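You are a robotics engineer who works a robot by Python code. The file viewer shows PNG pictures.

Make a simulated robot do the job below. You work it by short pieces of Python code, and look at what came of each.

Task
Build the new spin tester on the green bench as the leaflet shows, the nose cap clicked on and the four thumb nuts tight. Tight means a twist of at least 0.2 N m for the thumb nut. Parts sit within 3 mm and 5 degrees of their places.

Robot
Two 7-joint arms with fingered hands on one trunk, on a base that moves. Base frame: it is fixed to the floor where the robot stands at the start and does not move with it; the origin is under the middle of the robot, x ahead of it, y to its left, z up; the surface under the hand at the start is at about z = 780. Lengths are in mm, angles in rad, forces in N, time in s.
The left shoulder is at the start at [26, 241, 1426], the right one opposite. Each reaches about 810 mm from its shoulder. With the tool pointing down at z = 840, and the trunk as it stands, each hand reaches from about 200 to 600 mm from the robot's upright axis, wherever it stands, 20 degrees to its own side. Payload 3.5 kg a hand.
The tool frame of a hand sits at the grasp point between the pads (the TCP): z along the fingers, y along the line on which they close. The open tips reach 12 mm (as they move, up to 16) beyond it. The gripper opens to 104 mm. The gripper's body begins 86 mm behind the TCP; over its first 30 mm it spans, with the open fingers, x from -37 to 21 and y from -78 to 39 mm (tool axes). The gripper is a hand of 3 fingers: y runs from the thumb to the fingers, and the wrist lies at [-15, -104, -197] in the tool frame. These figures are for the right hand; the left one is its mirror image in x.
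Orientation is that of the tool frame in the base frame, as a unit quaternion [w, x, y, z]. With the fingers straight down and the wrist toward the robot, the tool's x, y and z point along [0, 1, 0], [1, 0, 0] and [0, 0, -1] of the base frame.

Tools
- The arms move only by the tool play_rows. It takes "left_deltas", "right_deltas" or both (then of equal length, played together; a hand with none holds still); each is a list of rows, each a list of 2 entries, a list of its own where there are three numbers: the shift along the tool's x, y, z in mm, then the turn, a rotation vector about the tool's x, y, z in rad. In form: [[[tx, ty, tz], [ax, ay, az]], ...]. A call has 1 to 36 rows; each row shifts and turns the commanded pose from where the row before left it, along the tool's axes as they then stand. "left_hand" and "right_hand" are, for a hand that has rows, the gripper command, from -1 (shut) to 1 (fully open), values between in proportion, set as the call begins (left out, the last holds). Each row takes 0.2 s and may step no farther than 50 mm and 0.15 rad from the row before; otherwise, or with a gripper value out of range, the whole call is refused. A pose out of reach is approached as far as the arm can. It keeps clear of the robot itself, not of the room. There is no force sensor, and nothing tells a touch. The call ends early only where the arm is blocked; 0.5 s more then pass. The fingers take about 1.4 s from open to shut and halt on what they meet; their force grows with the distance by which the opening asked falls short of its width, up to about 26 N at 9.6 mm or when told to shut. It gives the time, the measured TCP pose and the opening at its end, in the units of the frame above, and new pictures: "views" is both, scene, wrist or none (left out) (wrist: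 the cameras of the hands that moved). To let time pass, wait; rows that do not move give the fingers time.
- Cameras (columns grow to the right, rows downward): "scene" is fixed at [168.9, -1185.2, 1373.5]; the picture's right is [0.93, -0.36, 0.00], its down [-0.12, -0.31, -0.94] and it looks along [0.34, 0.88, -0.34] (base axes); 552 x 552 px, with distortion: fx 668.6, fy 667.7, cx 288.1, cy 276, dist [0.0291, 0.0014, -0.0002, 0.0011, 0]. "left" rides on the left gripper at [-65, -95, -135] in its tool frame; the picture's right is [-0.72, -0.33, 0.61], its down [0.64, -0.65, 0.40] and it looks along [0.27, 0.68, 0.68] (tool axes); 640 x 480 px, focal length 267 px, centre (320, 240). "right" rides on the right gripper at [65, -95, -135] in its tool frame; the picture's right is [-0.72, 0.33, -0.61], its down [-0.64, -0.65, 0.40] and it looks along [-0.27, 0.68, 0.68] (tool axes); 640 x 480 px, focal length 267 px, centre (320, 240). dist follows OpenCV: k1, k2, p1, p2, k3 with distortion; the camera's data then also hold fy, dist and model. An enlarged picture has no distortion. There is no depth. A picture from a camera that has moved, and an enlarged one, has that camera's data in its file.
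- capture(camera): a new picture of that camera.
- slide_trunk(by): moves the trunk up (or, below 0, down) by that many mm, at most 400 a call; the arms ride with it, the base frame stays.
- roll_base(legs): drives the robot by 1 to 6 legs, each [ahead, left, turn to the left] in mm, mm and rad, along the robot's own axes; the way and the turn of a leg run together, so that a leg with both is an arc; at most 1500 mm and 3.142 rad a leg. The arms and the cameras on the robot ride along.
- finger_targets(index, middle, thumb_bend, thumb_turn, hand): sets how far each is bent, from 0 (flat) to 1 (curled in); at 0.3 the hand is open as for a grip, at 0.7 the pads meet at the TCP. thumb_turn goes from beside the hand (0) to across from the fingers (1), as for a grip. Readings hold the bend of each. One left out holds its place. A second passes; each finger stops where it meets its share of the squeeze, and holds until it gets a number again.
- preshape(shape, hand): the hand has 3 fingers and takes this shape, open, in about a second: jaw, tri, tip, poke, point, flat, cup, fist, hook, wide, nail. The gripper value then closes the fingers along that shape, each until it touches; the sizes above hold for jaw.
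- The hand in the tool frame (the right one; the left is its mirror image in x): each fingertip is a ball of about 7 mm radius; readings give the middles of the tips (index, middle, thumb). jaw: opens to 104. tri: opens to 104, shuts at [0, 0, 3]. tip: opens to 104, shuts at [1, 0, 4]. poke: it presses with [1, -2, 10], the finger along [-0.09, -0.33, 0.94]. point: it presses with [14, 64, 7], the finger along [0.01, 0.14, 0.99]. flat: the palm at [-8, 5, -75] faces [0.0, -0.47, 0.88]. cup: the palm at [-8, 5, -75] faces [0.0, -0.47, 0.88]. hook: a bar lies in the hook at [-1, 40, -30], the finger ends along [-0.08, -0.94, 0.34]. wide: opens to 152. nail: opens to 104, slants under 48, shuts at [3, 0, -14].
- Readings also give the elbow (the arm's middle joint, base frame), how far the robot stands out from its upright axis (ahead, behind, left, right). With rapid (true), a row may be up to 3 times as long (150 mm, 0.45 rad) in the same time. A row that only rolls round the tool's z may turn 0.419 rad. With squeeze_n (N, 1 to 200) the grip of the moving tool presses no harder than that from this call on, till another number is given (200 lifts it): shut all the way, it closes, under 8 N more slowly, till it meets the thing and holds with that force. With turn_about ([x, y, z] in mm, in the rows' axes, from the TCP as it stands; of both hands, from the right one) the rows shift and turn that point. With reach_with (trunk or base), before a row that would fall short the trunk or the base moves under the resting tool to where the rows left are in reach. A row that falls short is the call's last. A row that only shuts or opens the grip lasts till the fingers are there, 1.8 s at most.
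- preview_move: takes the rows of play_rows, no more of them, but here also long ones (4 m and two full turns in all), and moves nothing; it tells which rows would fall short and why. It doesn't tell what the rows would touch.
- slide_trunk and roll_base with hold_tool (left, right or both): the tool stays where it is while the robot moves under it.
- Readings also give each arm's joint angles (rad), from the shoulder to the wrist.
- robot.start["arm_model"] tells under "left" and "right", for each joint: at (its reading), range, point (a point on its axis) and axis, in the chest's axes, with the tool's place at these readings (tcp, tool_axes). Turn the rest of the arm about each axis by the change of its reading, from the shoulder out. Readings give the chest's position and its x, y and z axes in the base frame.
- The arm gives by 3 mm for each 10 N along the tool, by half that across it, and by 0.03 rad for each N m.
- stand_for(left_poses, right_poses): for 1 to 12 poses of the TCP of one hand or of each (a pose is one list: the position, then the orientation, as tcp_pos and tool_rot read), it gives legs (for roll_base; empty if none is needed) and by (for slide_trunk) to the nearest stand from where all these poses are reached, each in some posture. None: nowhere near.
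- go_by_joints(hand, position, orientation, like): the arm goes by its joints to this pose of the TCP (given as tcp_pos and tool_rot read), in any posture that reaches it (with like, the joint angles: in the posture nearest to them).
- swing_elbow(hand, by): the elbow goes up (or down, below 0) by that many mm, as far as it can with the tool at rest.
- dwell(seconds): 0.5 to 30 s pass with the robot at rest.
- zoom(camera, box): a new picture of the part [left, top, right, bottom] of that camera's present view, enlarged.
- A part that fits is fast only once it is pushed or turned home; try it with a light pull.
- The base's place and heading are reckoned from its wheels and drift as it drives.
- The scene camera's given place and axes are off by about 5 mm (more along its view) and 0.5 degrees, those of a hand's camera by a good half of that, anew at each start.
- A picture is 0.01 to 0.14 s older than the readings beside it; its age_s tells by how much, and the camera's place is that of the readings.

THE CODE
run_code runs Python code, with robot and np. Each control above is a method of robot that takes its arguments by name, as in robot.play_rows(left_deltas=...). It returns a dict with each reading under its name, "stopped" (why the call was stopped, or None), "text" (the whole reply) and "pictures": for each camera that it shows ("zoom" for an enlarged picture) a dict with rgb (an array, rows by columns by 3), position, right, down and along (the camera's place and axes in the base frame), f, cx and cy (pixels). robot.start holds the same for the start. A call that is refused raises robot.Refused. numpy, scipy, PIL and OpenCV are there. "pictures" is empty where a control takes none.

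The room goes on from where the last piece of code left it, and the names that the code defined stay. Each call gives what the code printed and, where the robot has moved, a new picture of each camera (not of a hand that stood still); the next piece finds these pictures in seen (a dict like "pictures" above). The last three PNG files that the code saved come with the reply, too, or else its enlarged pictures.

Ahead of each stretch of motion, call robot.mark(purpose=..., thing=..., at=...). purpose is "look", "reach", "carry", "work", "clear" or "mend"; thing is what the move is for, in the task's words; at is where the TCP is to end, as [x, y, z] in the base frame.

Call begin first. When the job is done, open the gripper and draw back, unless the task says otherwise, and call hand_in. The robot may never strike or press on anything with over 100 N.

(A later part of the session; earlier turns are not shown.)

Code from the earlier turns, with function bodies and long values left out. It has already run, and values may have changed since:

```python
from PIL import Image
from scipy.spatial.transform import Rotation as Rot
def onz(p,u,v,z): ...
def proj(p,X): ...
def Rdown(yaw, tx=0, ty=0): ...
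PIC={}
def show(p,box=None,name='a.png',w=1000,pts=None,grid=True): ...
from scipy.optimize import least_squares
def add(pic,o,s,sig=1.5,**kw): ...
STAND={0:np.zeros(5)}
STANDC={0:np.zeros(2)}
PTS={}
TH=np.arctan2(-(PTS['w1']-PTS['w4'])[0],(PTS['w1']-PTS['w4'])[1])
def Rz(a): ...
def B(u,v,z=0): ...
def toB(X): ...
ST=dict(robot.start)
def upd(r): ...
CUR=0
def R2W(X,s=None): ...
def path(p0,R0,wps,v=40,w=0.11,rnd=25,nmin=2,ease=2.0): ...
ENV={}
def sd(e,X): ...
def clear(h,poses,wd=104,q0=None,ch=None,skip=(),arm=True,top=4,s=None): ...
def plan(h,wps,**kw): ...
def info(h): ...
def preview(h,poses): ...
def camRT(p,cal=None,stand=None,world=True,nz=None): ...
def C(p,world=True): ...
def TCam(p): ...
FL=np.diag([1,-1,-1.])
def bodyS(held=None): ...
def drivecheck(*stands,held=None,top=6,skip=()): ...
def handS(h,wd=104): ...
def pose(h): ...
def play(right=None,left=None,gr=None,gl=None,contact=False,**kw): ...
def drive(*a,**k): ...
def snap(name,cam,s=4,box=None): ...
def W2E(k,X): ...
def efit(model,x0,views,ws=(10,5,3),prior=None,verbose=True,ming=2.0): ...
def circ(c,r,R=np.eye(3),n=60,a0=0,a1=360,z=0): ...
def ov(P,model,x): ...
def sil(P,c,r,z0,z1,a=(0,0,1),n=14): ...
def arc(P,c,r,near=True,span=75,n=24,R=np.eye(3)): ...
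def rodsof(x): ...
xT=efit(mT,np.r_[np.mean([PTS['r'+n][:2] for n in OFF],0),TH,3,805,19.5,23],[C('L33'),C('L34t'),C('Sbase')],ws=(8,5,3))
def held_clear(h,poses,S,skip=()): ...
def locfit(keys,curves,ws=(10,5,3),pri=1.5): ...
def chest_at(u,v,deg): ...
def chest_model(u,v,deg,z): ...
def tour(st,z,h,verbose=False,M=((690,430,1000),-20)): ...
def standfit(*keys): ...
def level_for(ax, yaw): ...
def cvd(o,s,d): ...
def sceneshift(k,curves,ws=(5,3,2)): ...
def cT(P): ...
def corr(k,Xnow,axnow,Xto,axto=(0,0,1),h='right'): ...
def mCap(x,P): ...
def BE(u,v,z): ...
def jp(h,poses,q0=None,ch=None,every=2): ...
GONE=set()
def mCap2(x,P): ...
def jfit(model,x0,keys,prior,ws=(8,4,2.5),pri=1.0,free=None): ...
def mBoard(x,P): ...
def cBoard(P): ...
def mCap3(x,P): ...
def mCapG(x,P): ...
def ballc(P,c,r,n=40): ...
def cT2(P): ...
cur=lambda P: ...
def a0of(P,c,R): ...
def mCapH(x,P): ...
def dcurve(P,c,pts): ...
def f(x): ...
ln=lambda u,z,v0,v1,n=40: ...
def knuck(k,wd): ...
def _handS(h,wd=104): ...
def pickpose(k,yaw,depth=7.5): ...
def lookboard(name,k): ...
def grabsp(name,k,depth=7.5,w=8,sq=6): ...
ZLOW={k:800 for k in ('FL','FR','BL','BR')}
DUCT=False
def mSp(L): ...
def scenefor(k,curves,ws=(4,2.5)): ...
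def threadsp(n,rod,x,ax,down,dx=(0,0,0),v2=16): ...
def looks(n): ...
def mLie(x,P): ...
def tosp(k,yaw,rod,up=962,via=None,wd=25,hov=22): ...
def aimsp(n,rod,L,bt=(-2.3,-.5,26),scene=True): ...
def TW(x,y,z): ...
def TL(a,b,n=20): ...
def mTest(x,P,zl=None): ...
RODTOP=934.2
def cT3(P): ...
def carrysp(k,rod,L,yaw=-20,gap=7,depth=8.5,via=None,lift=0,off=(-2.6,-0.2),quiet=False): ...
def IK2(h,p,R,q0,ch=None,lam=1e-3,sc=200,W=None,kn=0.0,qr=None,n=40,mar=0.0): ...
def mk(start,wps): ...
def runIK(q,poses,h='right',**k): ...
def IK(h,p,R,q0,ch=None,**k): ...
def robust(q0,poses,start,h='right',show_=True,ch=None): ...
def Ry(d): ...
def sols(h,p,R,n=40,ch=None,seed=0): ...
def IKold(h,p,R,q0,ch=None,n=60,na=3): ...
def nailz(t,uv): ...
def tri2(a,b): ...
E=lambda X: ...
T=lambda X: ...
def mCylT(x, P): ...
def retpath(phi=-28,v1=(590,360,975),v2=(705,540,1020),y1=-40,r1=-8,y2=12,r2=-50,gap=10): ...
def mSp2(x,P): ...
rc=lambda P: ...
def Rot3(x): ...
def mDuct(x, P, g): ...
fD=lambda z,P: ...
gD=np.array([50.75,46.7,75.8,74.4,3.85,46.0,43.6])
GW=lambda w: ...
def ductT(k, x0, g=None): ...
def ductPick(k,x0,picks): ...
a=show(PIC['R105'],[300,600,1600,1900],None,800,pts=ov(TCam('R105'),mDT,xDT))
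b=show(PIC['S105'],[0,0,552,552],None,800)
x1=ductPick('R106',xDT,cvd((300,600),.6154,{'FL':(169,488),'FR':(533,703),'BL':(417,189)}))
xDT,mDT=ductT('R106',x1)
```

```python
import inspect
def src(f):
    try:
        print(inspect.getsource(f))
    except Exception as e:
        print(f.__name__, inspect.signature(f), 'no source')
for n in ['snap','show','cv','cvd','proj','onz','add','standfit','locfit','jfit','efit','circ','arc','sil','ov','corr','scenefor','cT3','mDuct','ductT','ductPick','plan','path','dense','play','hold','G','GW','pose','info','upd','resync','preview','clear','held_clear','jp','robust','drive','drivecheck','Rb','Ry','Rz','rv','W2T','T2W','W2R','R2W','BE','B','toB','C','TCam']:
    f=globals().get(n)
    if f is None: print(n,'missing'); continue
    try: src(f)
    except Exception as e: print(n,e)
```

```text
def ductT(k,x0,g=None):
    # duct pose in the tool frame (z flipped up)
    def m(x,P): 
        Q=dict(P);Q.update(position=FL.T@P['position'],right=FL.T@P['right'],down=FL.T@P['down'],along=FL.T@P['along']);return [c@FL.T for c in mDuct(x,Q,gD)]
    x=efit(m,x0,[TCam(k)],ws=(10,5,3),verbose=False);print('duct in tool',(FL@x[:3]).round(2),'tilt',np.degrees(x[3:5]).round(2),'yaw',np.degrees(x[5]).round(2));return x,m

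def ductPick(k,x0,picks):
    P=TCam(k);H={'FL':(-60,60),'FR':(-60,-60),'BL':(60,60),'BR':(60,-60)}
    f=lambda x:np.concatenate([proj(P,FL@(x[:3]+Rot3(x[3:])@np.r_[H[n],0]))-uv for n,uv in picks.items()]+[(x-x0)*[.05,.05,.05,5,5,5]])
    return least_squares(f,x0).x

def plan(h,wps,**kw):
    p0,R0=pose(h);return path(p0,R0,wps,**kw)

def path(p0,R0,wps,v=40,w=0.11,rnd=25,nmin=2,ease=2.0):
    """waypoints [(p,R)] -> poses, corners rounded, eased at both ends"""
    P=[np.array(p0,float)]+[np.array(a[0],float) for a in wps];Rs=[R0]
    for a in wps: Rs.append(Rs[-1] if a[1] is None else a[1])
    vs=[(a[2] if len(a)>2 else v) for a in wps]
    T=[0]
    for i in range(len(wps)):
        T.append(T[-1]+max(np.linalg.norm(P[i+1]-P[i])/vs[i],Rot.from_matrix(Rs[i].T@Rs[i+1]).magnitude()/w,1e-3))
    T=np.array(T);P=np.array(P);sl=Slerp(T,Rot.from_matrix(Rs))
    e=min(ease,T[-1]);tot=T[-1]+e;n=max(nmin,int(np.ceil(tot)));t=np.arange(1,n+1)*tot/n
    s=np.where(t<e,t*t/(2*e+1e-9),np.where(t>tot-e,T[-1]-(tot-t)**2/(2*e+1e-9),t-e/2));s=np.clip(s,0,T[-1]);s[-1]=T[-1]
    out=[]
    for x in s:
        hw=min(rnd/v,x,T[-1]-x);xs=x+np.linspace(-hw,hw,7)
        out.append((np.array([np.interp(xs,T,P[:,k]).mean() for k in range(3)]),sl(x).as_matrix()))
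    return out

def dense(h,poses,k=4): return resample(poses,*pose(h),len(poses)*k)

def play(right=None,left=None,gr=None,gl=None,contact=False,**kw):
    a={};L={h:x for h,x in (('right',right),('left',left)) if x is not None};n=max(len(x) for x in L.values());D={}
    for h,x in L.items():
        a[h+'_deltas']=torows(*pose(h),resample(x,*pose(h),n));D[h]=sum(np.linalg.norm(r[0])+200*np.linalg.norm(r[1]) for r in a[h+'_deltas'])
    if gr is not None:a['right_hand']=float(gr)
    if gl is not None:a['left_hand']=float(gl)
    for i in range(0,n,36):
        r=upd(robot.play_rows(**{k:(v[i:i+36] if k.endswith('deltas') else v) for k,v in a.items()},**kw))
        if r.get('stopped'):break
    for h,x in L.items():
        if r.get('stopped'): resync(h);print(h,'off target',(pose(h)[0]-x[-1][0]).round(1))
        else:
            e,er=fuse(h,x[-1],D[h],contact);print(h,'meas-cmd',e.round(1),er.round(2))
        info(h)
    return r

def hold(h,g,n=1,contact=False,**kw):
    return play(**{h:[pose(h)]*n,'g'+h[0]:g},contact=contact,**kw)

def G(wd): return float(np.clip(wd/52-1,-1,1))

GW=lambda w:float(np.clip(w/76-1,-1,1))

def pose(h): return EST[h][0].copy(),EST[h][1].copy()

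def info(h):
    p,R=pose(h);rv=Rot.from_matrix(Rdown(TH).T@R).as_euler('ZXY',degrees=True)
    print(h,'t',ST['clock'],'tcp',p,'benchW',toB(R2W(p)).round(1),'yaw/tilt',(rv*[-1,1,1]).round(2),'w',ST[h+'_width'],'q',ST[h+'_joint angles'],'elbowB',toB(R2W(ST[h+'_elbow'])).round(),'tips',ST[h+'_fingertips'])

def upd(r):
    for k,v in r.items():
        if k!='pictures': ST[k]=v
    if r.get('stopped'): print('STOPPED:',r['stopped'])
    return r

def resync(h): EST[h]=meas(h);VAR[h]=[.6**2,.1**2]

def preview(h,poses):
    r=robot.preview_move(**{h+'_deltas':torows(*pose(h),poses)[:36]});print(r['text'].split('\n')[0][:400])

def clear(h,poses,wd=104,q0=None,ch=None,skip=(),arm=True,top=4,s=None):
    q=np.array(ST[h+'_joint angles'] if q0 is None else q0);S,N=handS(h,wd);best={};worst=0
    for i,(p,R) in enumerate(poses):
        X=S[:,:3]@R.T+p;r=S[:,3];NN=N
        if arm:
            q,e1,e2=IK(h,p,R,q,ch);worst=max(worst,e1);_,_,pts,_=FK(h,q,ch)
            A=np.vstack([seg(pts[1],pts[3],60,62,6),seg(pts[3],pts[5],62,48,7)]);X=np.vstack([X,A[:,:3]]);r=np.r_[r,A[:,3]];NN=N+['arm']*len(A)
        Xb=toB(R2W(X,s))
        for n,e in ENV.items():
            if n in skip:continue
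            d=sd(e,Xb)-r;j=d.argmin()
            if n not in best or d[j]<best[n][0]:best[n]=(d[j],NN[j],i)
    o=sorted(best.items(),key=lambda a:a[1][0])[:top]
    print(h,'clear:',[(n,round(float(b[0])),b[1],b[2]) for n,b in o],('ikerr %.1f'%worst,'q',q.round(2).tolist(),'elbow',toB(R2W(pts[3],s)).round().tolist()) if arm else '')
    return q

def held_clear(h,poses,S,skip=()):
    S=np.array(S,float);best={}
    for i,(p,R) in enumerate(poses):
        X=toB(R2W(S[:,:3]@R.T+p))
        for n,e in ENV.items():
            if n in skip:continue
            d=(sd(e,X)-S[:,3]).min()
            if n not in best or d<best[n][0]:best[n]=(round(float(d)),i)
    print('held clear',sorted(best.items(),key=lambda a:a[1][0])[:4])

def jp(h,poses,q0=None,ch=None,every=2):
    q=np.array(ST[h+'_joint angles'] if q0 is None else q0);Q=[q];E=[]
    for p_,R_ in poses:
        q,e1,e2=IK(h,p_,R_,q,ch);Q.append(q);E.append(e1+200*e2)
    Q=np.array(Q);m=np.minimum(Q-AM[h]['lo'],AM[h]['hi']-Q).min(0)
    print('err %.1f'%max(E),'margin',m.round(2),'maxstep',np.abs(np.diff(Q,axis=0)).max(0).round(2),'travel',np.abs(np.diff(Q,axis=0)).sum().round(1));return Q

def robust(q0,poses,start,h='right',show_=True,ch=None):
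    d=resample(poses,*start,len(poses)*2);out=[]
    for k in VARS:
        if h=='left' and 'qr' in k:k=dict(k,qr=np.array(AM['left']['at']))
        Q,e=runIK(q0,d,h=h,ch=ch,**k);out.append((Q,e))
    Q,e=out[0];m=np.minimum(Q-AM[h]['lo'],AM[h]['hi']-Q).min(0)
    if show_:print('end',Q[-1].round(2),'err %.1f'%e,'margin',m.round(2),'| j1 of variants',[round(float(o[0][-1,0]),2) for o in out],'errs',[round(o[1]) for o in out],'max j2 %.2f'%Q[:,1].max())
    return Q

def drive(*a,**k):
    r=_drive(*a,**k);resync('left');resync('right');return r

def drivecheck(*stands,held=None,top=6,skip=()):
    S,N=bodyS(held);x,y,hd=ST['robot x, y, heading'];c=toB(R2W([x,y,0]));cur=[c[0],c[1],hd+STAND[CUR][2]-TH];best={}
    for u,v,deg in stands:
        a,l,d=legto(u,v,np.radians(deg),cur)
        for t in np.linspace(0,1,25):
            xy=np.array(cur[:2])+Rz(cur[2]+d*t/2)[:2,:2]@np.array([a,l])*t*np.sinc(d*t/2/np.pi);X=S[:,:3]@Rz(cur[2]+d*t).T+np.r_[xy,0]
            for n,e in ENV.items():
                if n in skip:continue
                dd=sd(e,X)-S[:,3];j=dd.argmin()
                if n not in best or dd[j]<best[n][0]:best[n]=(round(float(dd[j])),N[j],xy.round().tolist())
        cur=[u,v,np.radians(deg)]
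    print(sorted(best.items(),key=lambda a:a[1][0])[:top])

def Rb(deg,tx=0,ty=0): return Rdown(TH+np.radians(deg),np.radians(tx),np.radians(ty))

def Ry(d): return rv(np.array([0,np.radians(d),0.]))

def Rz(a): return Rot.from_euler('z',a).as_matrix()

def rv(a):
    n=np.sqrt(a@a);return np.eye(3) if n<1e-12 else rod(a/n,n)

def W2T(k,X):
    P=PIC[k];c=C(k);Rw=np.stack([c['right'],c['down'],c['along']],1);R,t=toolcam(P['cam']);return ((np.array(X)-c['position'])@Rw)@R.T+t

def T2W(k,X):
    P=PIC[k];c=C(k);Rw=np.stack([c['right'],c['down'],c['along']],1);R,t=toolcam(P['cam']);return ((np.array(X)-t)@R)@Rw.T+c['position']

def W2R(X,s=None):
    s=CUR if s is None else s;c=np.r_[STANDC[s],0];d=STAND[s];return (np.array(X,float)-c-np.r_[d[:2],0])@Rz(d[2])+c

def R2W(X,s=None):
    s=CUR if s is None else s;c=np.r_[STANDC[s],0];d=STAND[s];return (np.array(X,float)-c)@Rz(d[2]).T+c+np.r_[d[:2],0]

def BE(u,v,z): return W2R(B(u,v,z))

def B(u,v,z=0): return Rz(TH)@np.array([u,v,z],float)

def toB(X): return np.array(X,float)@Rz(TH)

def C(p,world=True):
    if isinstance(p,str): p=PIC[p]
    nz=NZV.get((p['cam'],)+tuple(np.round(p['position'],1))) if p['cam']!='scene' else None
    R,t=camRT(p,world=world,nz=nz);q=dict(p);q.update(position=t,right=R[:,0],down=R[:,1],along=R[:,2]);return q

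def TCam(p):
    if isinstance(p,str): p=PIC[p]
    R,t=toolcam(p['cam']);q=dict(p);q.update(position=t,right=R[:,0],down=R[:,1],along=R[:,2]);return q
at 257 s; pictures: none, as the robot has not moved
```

```python
for k,v in ENV.items(): print(k,v)
print({k:toB(v).round(1).tolist() for k,v in PTS.items()})
print(STAND,STANDC,CUR)
print(list(PIC.keys())[-30:])
print(ZLOW,DUCT,GONE)
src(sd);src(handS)
```

```text
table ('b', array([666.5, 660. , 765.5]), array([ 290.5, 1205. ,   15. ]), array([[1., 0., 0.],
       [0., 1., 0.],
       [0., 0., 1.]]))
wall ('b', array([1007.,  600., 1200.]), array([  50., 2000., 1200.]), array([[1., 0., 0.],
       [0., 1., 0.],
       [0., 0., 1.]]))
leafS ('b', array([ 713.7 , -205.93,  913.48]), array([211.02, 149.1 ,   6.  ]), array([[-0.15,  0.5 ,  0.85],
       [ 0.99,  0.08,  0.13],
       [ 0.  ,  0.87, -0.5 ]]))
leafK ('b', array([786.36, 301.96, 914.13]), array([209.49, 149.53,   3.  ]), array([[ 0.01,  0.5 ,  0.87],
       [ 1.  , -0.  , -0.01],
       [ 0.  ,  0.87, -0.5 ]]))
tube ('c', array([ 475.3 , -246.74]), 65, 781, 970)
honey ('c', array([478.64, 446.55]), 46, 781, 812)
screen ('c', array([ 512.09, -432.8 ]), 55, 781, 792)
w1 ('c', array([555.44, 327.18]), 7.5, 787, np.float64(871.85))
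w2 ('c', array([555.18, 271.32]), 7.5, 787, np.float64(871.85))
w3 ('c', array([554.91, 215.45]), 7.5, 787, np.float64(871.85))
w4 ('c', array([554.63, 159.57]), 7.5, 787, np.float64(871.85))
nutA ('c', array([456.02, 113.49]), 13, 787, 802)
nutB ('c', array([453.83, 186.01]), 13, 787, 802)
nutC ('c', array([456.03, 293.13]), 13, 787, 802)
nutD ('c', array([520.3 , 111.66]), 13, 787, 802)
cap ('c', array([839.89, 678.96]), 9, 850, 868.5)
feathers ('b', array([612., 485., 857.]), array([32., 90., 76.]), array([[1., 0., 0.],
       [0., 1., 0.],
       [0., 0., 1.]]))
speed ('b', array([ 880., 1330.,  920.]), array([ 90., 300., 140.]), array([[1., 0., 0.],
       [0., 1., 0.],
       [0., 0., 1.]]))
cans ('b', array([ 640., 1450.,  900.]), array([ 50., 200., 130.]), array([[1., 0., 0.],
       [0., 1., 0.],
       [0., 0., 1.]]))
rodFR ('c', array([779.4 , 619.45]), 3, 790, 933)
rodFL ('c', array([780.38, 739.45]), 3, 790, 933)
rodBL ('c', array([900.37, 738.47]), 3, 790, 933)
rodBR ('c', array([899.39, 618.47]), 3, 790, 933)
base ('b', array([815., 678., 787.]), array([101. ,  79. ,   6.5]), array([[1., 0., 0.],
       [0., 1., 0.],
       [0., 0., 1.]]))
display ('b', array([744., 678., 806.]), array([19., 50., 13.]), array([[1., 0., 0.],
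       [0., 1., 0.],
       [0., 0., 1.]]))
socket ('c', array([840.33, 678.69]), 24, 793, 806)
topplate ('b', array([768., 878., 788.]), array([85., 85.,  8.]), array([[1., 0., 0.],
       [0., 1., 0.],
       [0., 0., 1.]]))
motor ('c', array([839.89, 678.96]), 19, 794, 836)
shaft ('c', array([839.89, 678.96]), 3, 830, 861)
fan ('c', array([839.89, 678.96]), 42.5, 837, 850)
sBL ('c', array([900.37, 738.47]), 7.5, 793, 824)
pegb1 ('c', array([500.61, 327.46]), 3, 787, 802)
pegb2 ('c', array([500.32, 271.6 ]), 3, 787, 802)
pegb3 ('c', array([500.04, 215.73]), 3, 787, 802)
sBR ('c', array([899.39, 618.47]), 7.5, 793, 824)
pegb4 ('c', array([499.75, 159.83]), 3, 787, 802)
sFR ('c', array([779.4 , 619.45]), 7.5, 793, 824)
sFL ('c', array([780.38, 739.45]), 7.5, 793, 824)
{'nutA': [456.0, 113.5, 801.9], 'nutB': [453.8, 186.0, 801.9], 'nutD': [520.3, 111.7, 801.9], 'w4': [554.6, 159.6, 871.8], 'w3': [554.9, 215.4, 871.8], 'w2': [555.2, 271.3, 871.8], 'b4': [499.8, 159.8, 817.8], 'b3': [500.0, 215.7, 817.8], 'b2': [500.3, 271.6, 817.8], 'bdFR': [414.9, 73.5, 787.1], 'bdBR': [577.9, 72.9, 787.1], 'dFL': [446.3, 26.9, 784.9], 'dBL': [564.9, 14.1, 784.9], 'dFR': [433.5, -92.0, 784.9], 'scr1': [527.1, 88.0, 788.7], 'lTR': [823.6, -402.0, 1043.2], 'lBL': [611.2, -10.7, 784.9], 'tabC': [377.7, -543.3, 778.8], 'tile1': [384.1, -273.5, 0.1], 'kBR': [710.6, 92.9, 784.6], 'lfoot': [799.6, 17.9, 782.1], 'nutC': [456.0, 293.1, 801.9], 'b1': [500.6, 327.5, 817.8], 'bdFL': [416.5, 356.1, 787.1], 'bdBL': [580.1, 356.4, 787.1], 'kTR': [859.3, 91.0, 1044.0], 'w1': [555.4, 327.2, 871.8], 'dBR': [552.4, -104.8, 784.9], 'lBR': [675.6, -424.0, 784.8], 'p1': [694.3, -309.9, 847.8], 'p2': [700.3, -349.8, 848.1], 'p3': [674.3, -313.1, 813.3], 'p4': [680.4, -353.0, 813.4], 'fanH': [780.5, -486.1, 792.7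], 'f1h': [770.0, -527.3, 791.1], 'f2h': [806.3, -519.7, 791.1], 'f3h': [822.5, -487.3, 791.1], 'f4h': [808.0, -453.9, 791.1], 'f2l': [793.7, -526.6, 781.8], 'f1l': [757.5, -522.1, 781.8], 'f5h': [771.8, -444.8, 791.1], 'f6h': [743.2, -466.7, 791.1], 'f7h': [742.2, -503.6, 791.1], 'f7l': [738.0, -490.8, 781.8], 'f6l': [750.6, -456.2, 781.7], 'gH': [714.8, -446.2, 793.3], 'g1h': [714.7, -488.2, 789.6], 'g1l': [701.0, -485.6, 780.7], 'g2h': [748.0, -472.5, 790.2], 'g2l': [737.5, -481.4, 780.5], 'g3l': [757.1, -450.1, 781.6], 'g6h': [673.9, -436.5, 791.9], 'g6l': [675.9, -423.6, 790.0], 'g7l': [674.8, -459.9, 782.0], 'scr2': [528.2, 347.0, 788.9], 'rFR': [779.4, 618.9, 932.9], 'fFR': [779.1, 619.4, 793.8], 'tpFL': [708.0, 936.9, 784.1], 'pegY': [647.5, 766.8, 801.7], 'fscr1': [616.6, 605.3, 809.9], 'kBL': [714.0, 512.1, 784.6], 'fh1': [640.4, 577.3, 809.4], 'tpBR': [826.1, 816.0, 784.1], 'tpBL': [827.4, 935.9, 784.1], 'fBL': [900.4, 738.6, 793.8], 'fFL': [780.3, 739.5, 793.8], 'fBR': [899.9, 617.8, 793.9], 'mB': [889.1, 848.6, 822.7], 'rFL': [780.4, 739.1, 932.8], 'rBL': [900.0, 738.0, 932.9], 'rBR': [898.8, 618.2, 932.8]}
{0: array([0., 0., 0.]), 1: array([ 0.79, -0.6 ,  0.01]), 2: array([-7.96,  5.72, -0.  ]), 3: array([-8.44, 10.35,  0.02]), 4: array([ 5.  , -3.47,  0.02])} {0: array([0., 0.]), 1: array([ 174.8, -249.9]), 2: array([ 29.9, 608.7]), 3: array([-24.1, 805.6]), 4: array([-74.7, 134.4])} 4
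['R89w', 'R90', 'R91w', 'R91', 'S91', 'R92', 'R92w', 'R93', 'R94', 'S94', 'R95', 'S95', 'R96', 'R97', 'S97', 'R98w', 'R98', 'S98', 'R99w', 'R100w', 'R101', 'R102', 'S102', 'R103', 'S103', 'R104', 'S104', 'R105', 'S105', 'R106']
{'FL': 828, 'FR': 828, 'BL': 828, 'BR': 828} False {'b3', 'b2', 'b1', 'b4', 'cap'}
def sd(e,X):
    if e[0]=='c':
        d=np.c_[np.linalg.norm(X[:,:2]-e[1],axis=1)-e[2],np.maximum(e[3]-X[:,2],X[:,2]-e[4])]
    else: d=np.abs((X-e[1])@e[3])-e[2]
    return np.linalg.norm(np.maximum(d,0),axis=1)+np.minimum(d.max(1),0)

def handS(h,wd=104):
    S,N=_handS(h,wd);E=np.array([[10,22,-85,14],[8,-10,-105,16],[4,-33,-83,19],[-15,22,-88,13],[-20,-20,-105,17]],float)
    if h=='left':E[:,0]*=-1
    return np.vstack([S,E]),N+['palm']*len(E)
at 257 s; pictures: none, as the robot has not moved
```

```python
snap('S107','scene',3);snap('R107','right',3)
show(PIC['S107'],name='a.png');show(PIC['R107'],name='b.png')
info('right');info('left')
print(ST['chest position'],ST['robot x, y, heading'])
p,R=pose('right')
DH=[[x,y,71.5,4] for x in (-74,0,74) for y in (-74,0,74)]+[[52*np.cos(a),52*np.sin(a),z,2] for a in np.linspace(0,6.28,8,endpoint=False) for z in (0,35)]
up=plan('right',[(p+[0,0,165],R)],v=40)
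preview('right',up);jp('right',up);held_clear('right',up,DH,skip=('table',))
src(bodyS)
```

```text
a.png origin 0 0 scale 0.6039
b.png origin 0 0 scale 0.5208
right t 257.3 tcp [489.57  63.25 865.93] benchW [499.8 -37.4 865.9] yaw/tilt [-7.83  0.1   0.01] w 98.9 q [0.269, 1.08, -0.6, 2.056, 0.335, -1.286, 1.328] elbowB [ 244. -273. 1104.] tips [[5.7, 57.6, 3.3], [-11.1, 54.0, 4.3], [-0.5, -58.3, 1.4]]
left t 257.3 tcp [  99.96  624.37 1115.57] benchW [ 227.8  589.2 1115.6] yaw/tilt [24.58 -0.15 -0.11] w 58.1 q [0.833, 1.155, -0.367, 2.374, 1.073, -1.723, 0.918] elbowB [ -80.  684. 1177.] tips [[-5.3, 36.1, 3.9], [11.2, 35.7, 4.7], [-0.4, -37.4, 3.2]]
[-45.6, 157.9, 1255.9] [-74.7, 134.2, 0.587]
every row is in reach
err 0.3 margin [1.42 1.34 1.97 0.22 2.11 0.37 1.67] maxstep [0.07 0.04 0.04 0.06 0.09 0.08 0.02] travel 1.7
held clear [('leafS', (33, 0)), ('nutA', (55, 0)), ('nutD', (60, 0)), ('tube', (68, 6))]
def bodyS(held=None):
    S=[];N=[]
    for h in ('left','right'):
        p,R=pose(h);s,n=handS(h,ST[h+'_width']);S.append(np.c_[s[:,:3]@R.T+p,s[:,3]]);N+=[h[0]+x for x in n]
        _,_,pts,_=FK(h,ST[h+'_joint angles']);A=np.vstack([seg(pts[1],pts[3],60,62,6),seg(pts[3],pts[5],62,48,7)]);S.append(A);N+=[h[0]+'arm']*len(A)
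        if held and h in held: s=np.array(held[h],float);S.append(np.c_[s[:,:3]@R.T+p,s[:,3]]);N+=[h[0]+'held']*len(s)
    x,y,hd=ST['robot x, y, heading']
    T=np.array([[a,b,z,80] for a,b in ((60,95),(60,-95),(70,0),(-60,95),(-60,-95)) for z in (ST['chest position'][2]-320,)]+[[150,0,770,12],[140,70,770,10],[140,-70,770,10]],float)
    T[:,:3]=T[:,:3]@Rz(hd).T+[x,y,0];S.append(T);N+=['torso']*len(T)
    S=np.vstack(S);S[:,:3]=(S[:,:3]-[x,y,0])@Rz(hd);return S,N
at 257 s; pictures: scene, a.png, b.png
```

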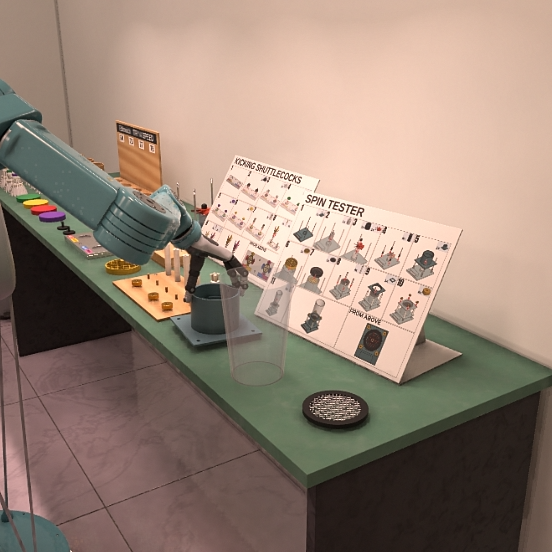

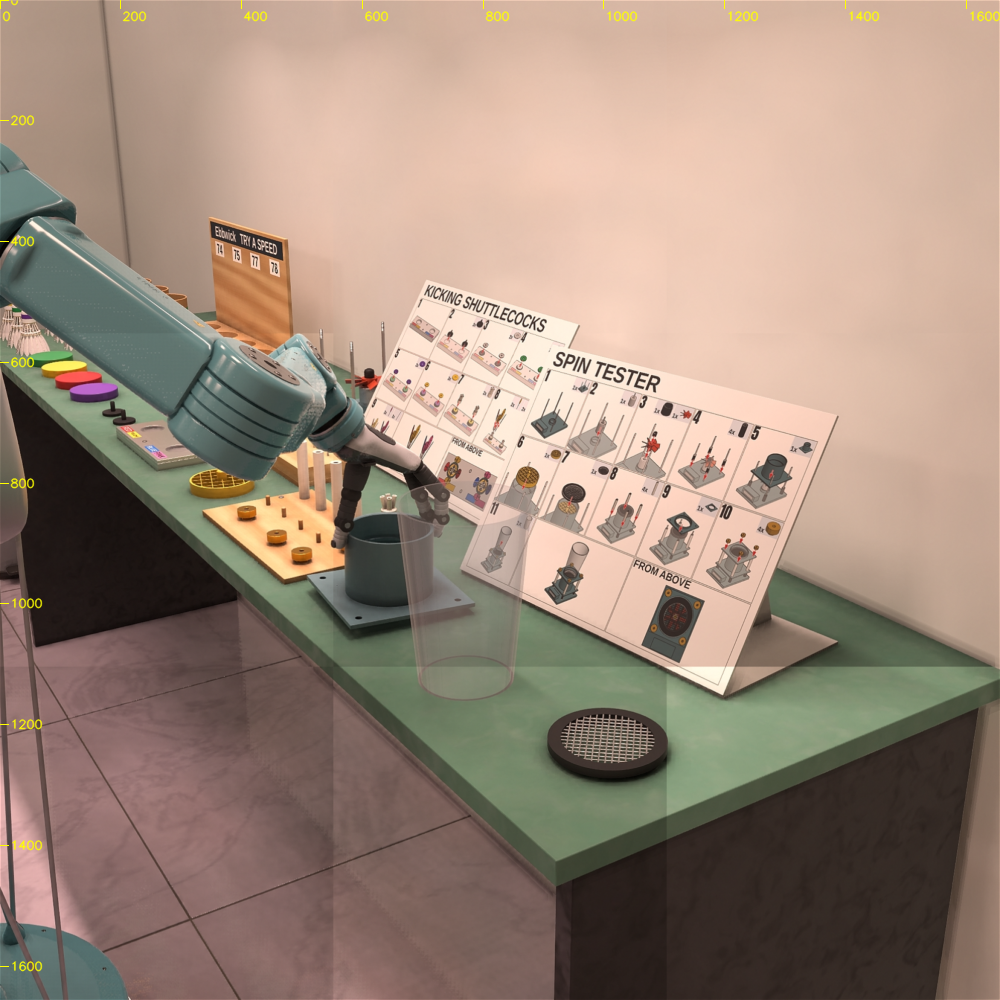

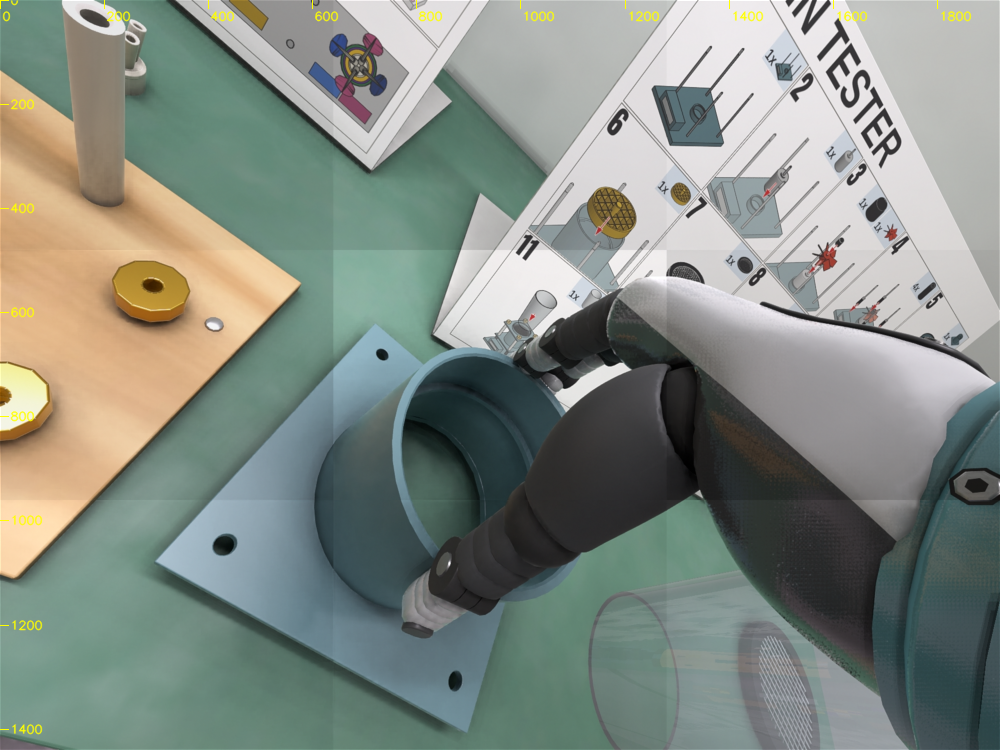

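```python
robot.mark(purpose='carry',thing='duct',at=(p+[0,0,165]).tolist())
up=plan('right',[(p+[0,0,165],R)],v=30,ease=3)
r=play(right=up)
snap('R108','right',3)
x,m=ductT('R108',xDT)
show(PIC['R108'],name='b.png',pts=ov(TCam('R108'),m,x))
drivecheck((145.7,803.6,21.65),held={'right':DH})
```

```text
right meas-cmd [ 0.6 -0.4  0.4] [-0.04  0.01 -0.02]
right t 259.4 tcp [ 489.99   62.96 1031.18] benchW [ 500.2  -37.8 1031.2] yaw/tilt [-7.84  0.11 -0.02] w 96.7 q [0.55, 1.218, -0.412, 2.279, 0.749, -1.641, 1.23] elbowB [ 277. -283. 1164.] tips [[6.6, 58.2, 2.5], [-10.9, 54.5, 3.7], [-1.1, -57.4, 1.8]]
duct in tool [-2.74 -1.06 69.94] tilt [ 1.11 -0.31] yaw -89.24
b.png origin 0 0 scale 0.5208
[('feathers', (23, 'rheld', [146.0, 804.0])), ('rodFR', (31, 'rheld', [146.0, 804.0])), ('leafK', (55, 'rheld', [146.0, 804.0])), ('rodFL', (59, 'rheld', [146.0, 804.0])), ('table', (64, 'torso', [146.0, 804.0])), ('tube', (67, 'rheld', [-40.0, 143.0]))]
at 259 s; pictures: scene, right, b.png
```

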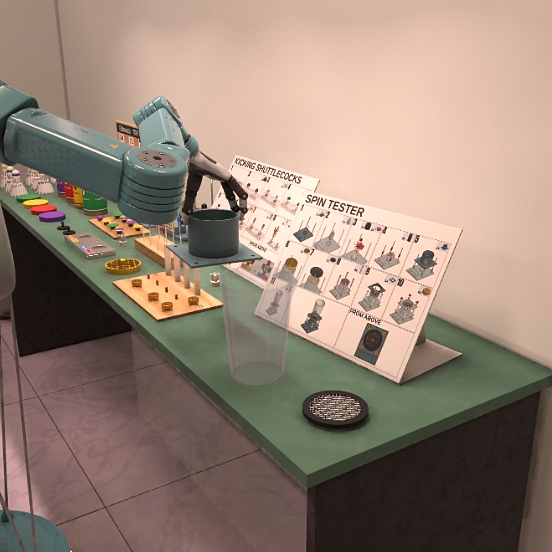

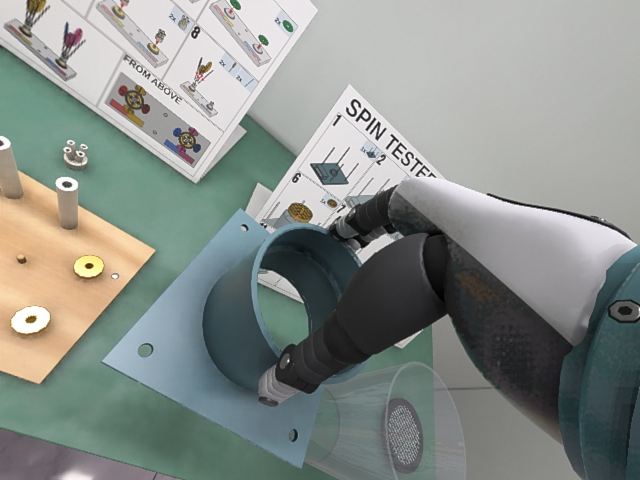

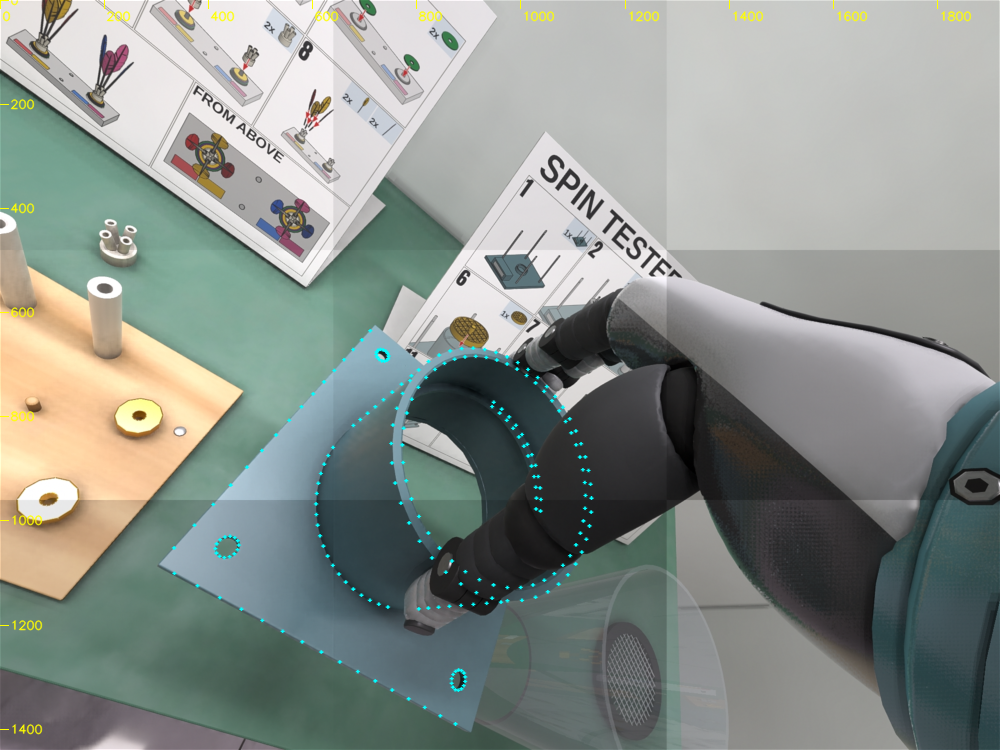

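```python
xDT=x
robot.mark(purpose='carry',thing='duct',at=B(692,615,1031).tolist())
r=drive((145.7,803.6,21.65))
info('right')
snap('R109','right',3);snap('S109','scene',3)
x,m=ductT('R109',xDT)
Pn=['tpFL','tpBL','tpBR','fFL','fBL','rFL','rBL','rFR','rBR','pegY','mB','fscr1','fh1','kBL']
show(PIC['R109'],name='b.png',pts=[proj(C('R109'),np.array([PTS[n] for n in Pn]))],w=1400)
print({n:(proj(C('R109'),PTS[n])*1400/1920).round() for n in Pn})
```

```text
legs [[419.23, 543.4, -0.01]] at [-20.0, 811.3, 0.58] [157.02 796.21   0.  ] stand 5 chest [5.6, 827.4, 1256.6] [492.0, 240.0, 587.0, 595.0]
right t 263.3 tcp [ 541.34  732.66 1030.69] benchW [ 681.8  608.8 1030.7] yaw/tilt [-7.97  0.06  0.05] w 97.1 q [0.548, 1.22, -0.414, 2.281, 0.747, -1.639, 1.23] elbowB [ 459.  359. 1165.] tips [[6.6, 58.2, 2.5], [-10.9, 54.5, 3.7], [-0.2, -56.9, 1.6]]
duct in tool [-1.68 -1.35 69.95] tilt [ 1.53 -1.03] yaw -89.54
b.png origin 0 0 scale 0.7292
{'tpFL': array([-242.,  362.]), 'tpBL': array([ 39., 246.]), 'tpBR': array([258., 387.]), 'fFL': array([332., 502.]), 'fBL': array([439., 389.]), 'rFL': array([390., 367.]), 'rBL': array([514., 255.]), 'rFR': array([609., 522.]), 'rBR': array([673., 389.]), 'pegY': array([ 74., 673.]), 'mB': array([285., 262.]), 'fscr1': array([387., 884.]), 'fh1': array([463., 852.]), 'kBL': array([592., 770.])}
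at 263 s; pictures: scene, right, left, b.png
```

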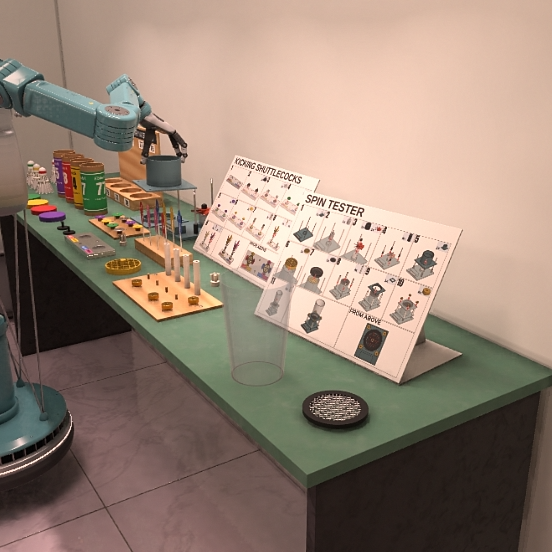

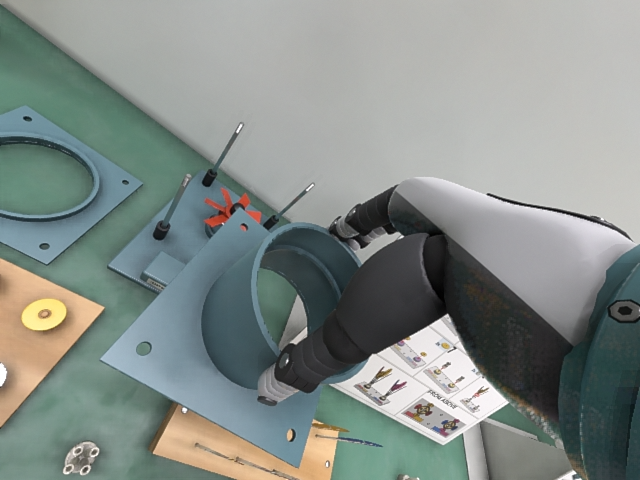

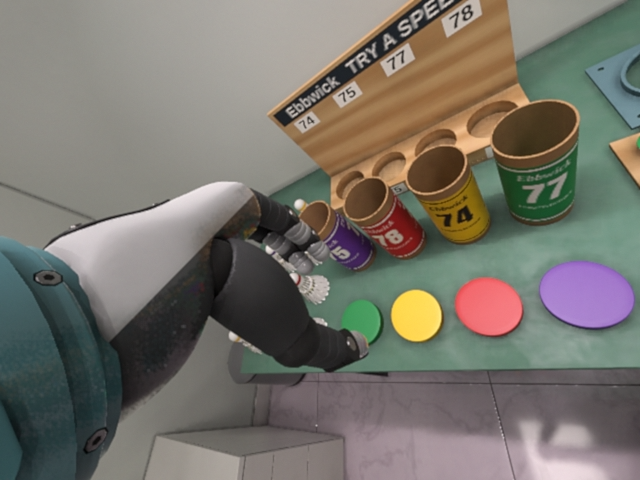

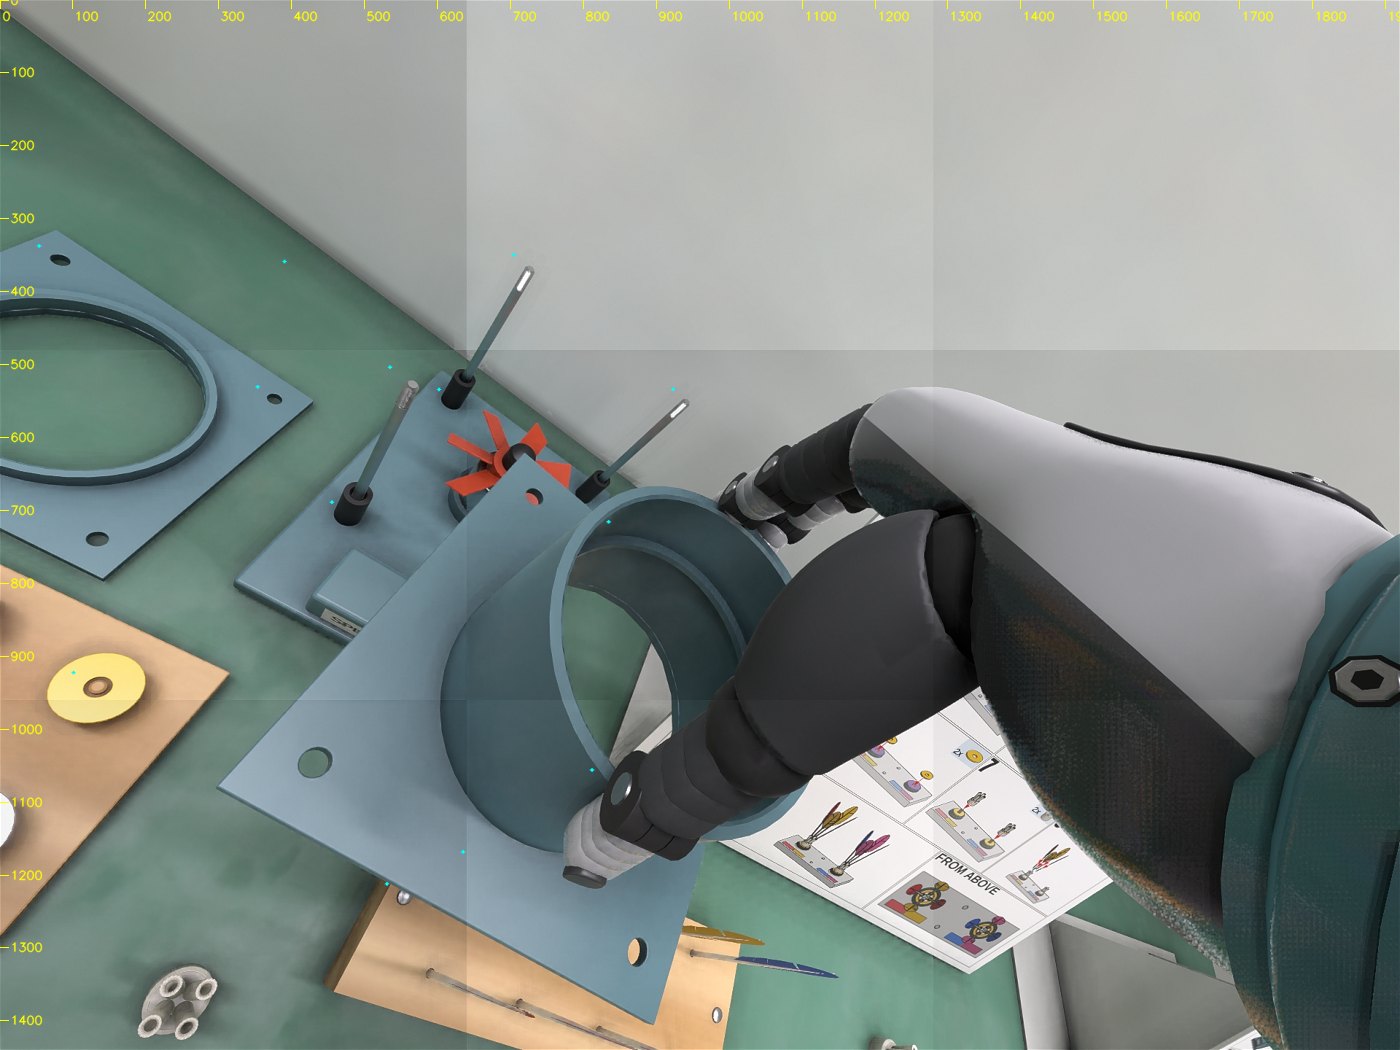

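```python
xDT=x
rd=rodsof(xT)
for k in rd: PTS['r'+k]=np.r_[rd[k][:2],RODTOP]
add('R109',(0,0),1400/1920,tpBL=(60,260),tpBR=(274,399),rFL=(412,384),rBL=(529.5,269),rBR=(686,401),pegY=(98,686),fscr1=(404,897))
standfit('R109')
def cT4(P):
    rd=rodsof(xT);out=[]
    for k in ('FL','BL','BR'):
        c=rd[k];out+=sil(P,c,2.97,835,914,n=16)+[arc(P,np.r_[c[:2],RODTOP],1.97,near=False,span=70,n=8)]+sil(P,c,7.45,798,820,n=6)
    out+=[TL((-100,79.5,793),(70,79.5,793),24)]
    return out
locfit(['R109'],cT4)
print(PIC['R109']['tcp'][0],STAND[CUR])
P=C('R109');show(P,box=[0,250,1100,950],name='b.png',pts=[proj(P,c) for c in cT4(P)],w=1400)
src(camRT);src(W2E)
```

```text
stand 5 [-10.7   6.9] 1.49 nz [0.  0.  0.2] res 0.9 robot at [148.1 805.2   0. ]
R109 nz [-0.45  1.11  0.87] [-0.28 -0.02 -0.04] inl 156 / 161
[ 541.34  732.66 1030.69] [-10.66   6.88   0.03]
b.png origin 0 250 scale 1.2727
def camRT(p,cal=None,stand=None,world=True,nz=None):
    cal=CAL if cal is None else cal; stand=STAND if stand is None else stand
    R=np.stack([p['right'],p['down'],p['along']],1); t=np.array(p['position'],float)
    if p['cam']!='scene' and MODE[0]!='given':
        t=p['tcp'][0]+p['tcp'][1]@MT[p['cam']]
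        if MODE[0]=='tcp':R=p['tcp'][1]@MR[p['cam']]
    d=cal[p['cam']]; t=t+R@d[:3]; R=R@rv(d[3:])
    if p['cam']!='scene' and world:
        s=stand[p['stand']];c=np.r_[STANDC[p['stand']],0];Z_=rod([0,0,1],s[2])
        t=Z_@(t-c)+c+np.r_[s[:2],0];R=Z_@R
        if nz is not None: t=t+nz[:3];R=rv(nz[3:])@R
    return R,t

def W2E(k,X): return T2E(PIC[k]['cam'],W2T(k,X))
at 263 s; pictures: b.png
```

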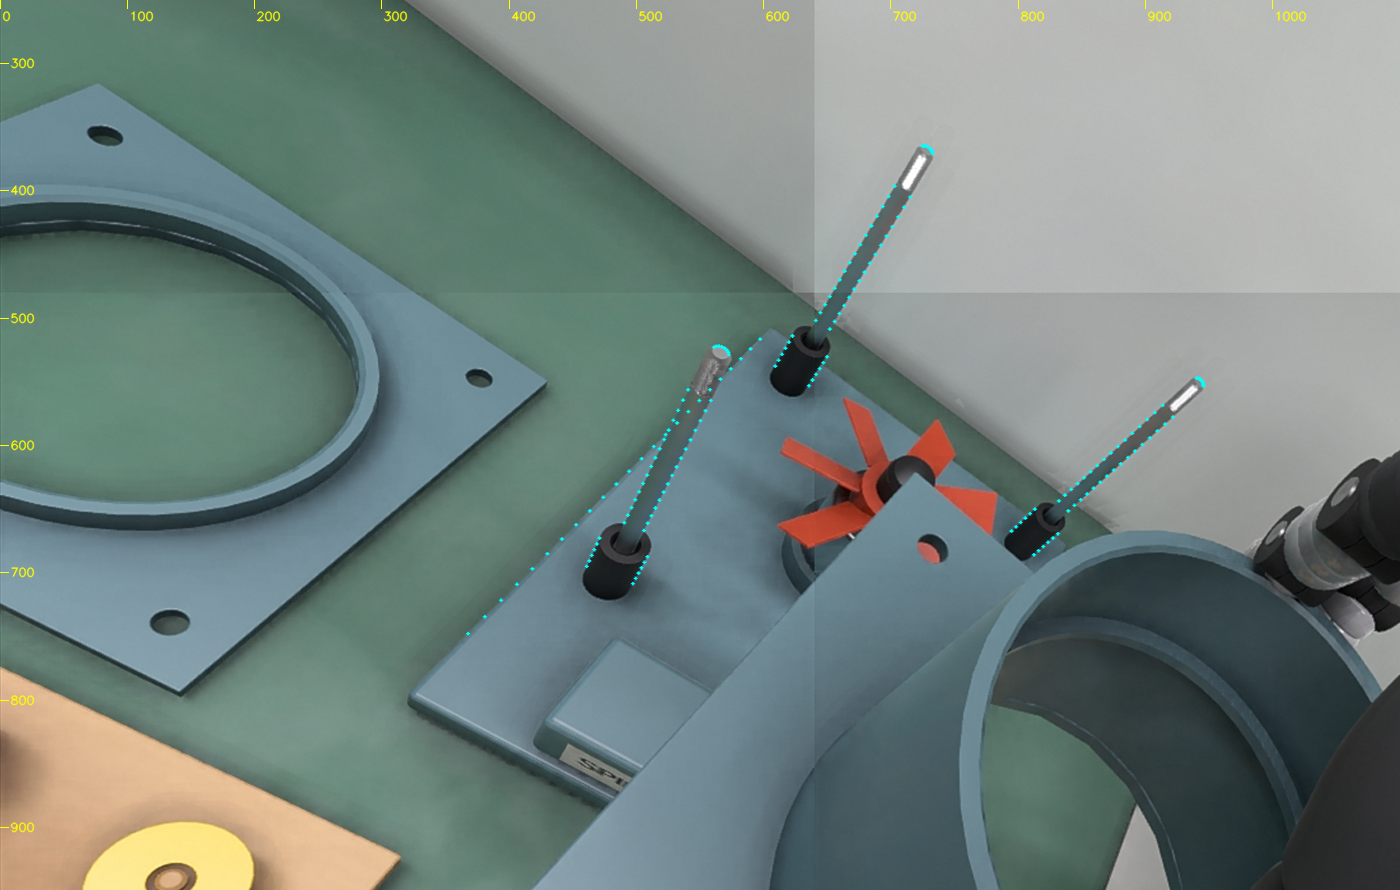

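```python
def frameE(k,c,Rw):
    o=W2E(k,c);A=np.stack([W2E(k,np.array(c)+Rw[:,i]*50)-o for i in range(3)],1)/50;U,_,Vt=np.linalg.svd(A);return o,U@Vt
def tcpfor(k,x,c,Rw):
    o,RE=frameE(k,c,Rw);Rt=FL@Rot3(x[3:6]);Rn=RE@Rt.T;return o-Rn@(FL@x[:3]),Rn
xm=xDT.copy();xm[3:5]=np.radians([1.35,-0.8]);xm[:2]=(FL@np.array([-2.0,-1.3,70]))[:2]
pt,Rt_=tcpfor('R109',xm,np.r_[xT[:2],RODTOP+4+12],Rz(xT[2]))
print(toB(R2W(pt)),Rot.from_matrix(Rdown(TH).T@Rt_).as_euler('ZXY',degrees=True))
ps=plan('right',[(pt+[0,0,6]-(pt-pose('right')[0])*[.2,.2,0],Rt_),(pt,Rt_,15)],v=30,ease=3)
preview('right',ps);Q=jp('right',ps);print(Q[-1].round(2));clear('right',ps,wd=110);held_clear('right',ps,DH)
dn=path(pt,Rt_,[(pt-[0,0,123],Rt_)]);Q2=jp('right',dn,q0=Q[-1]);print(Q2[-1].round(2));clear('right',dn,wd=125,q0=Q[-1],top=6)
print(len(ps))
```

```text
[ 839.9   681.65 1019.36] [ 2.38 -1.39 -0.52]
every row is in reach
err 0.2 margin [1.7  1.19 1.93 0.23 2.12 0.36 1.77] maxstep [0.08 0.08 0.04 0.12 0.03 0.04 0.08] travel 2.6
[ 0.97  0.79 -0.63  1.57  0.57 -1.48  0.8 ]
right clear: [('wall', 47, 'finger', 9), ('rodFR', 85, 'finger', 2), ('rodBR', 89, 'finger', 8), ('rodBL', 90, 'finger', 9)] ('ikerr 0.1', 'q', [0.97, 0.79, -0.63, 1.57, 0.57, -1.48, 0.8], 'elbow', [537.0, 487.0, 1129.0])
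held clear [('rodFR', (16, 9)), ('rodBL', (16, 6)), ('rodFL', (17, 9)), ('feathers', (20, 2))]
err 0.1 margin [1.94 1.13 1.88 0.94 2.3  0.53 2.14] maxstep [0.05 0.02 0.02 0.05 0.04 0.08 0.02] travel 0.9
[ 0.78  0.73 -0.69  1.42  0.44 -1.19  0.86]
right clear: [('rodBL', 40, 'finger', 5), ('wall', 40, 'finger', 0), ('rodBR', 40, 'finger', 5), ('fan', 42, 'finger', 5), ('rodFL', 43, 'finger', 5), ('rodFR', 50, 'finger', 5)] ('ikerr 0.1', 'q', [0.78, 0.73, -0.69, 1.42, 0.44, -1.19, 0.86], 'elbow', [514.0, 493.0, 1086.0])
10
at 263 s; pictures: scene
```

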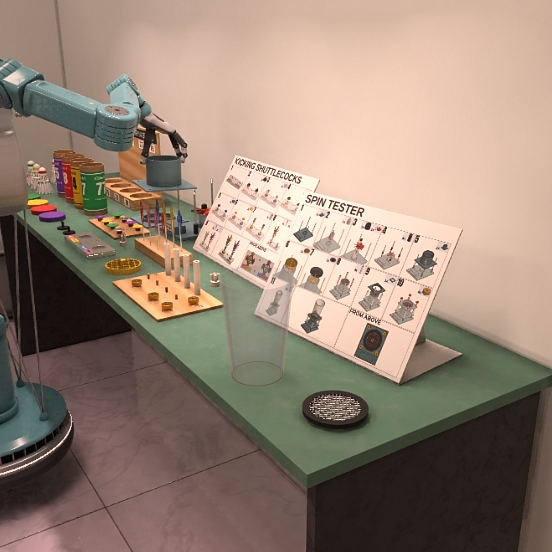

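```python
def mTop(x,P,g,world=True):
    # x: centre of plate top, tilts, yaw ; g: half, hole r, collar Ro, collar Ri, collar H, bore r, thick
    hw,hr,Ro,Ri,H,rb,th=g;R=Rot3(x[3:6]);c=np.array(x[:3]);a=R[:,2];a0=a0of(P,c,R)
    out=[circ(c+a*H,Ro,R,48),circ(c+a*H,Ri,R,48),circ(c,Ro,R,20,a0-50,a0+50)]
    for sx,sy in ((1,1),(1,-1),(-1,1),(-1,-1)):out.append(circ(c+R@[60*sx,60*sy,0],hr,R,14))
    for k in range(4):
        Rk=R@Rz(k*np.pi/2);dk=Rk.T@(P['position']-c)
        out.append(np.linspace(c+Rk@[hw,-hw+6,-th if dk[0]>hw else 0],c+Rk@[hw,hw-6,-th if dk[0]>hw else 0],16))
    return out
P=C('R109')
hs={'BL':(60,260),'BR':(274,399),'FR':(97.5,539)}
hw_={k:onz(P,(u+.5)*1920/1400,(v+.5)*1920/1400,784.2) for k,(u,v) in hs.items()};print({k:toB(v).round(1) for k,v in hw_.items()})
c0=(hw_['BL']+hw_['FR'])/2;d=hw_['BR']-hw_['FR'];yaw0=np.arctan2(d[1],d[0])
z0=np.r_[c0,yaw0,74.4,3.85,53,49.5,7]
mm=lambda z,P:mTop(np.r_[z[:3],0,0,z[3]],P,[z[4],z[5],z[6],z[7],z[8],45,4])
z=efit(mm,z0,[P],ws=(12,6,3),prior=[5,5,.3,.1,3,1,5,5,5]);print(toB(z[:3]),np.degrees(z[3]-TH))
show(P,box=[0,280,520,830],name='b.png',pts=ov(P,mm,z),w=1000)
show(C('R101'),name='a.png',pts=ov(C('R101'),mm,z),w=1200)
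```

```text
{'BL': array([827. , 935.9, 784.2]), 'BR': array([825.8, 815.9, 784.2]), 'FR': array([706. , 816.9, 784.2])}
fit [ 557.52 1022.53  784.24    0.21   73.95    3.77   51.31   51.28    8.33] inliers 119 of 236 rms 0.37
[766.66 876.72 784.24] -0.5585157910000942
b.png origin 0 280 scale 1.8182
a.png origin 0 0 scale 0.4688
at 263 s; pictures: b.png, a.png
```

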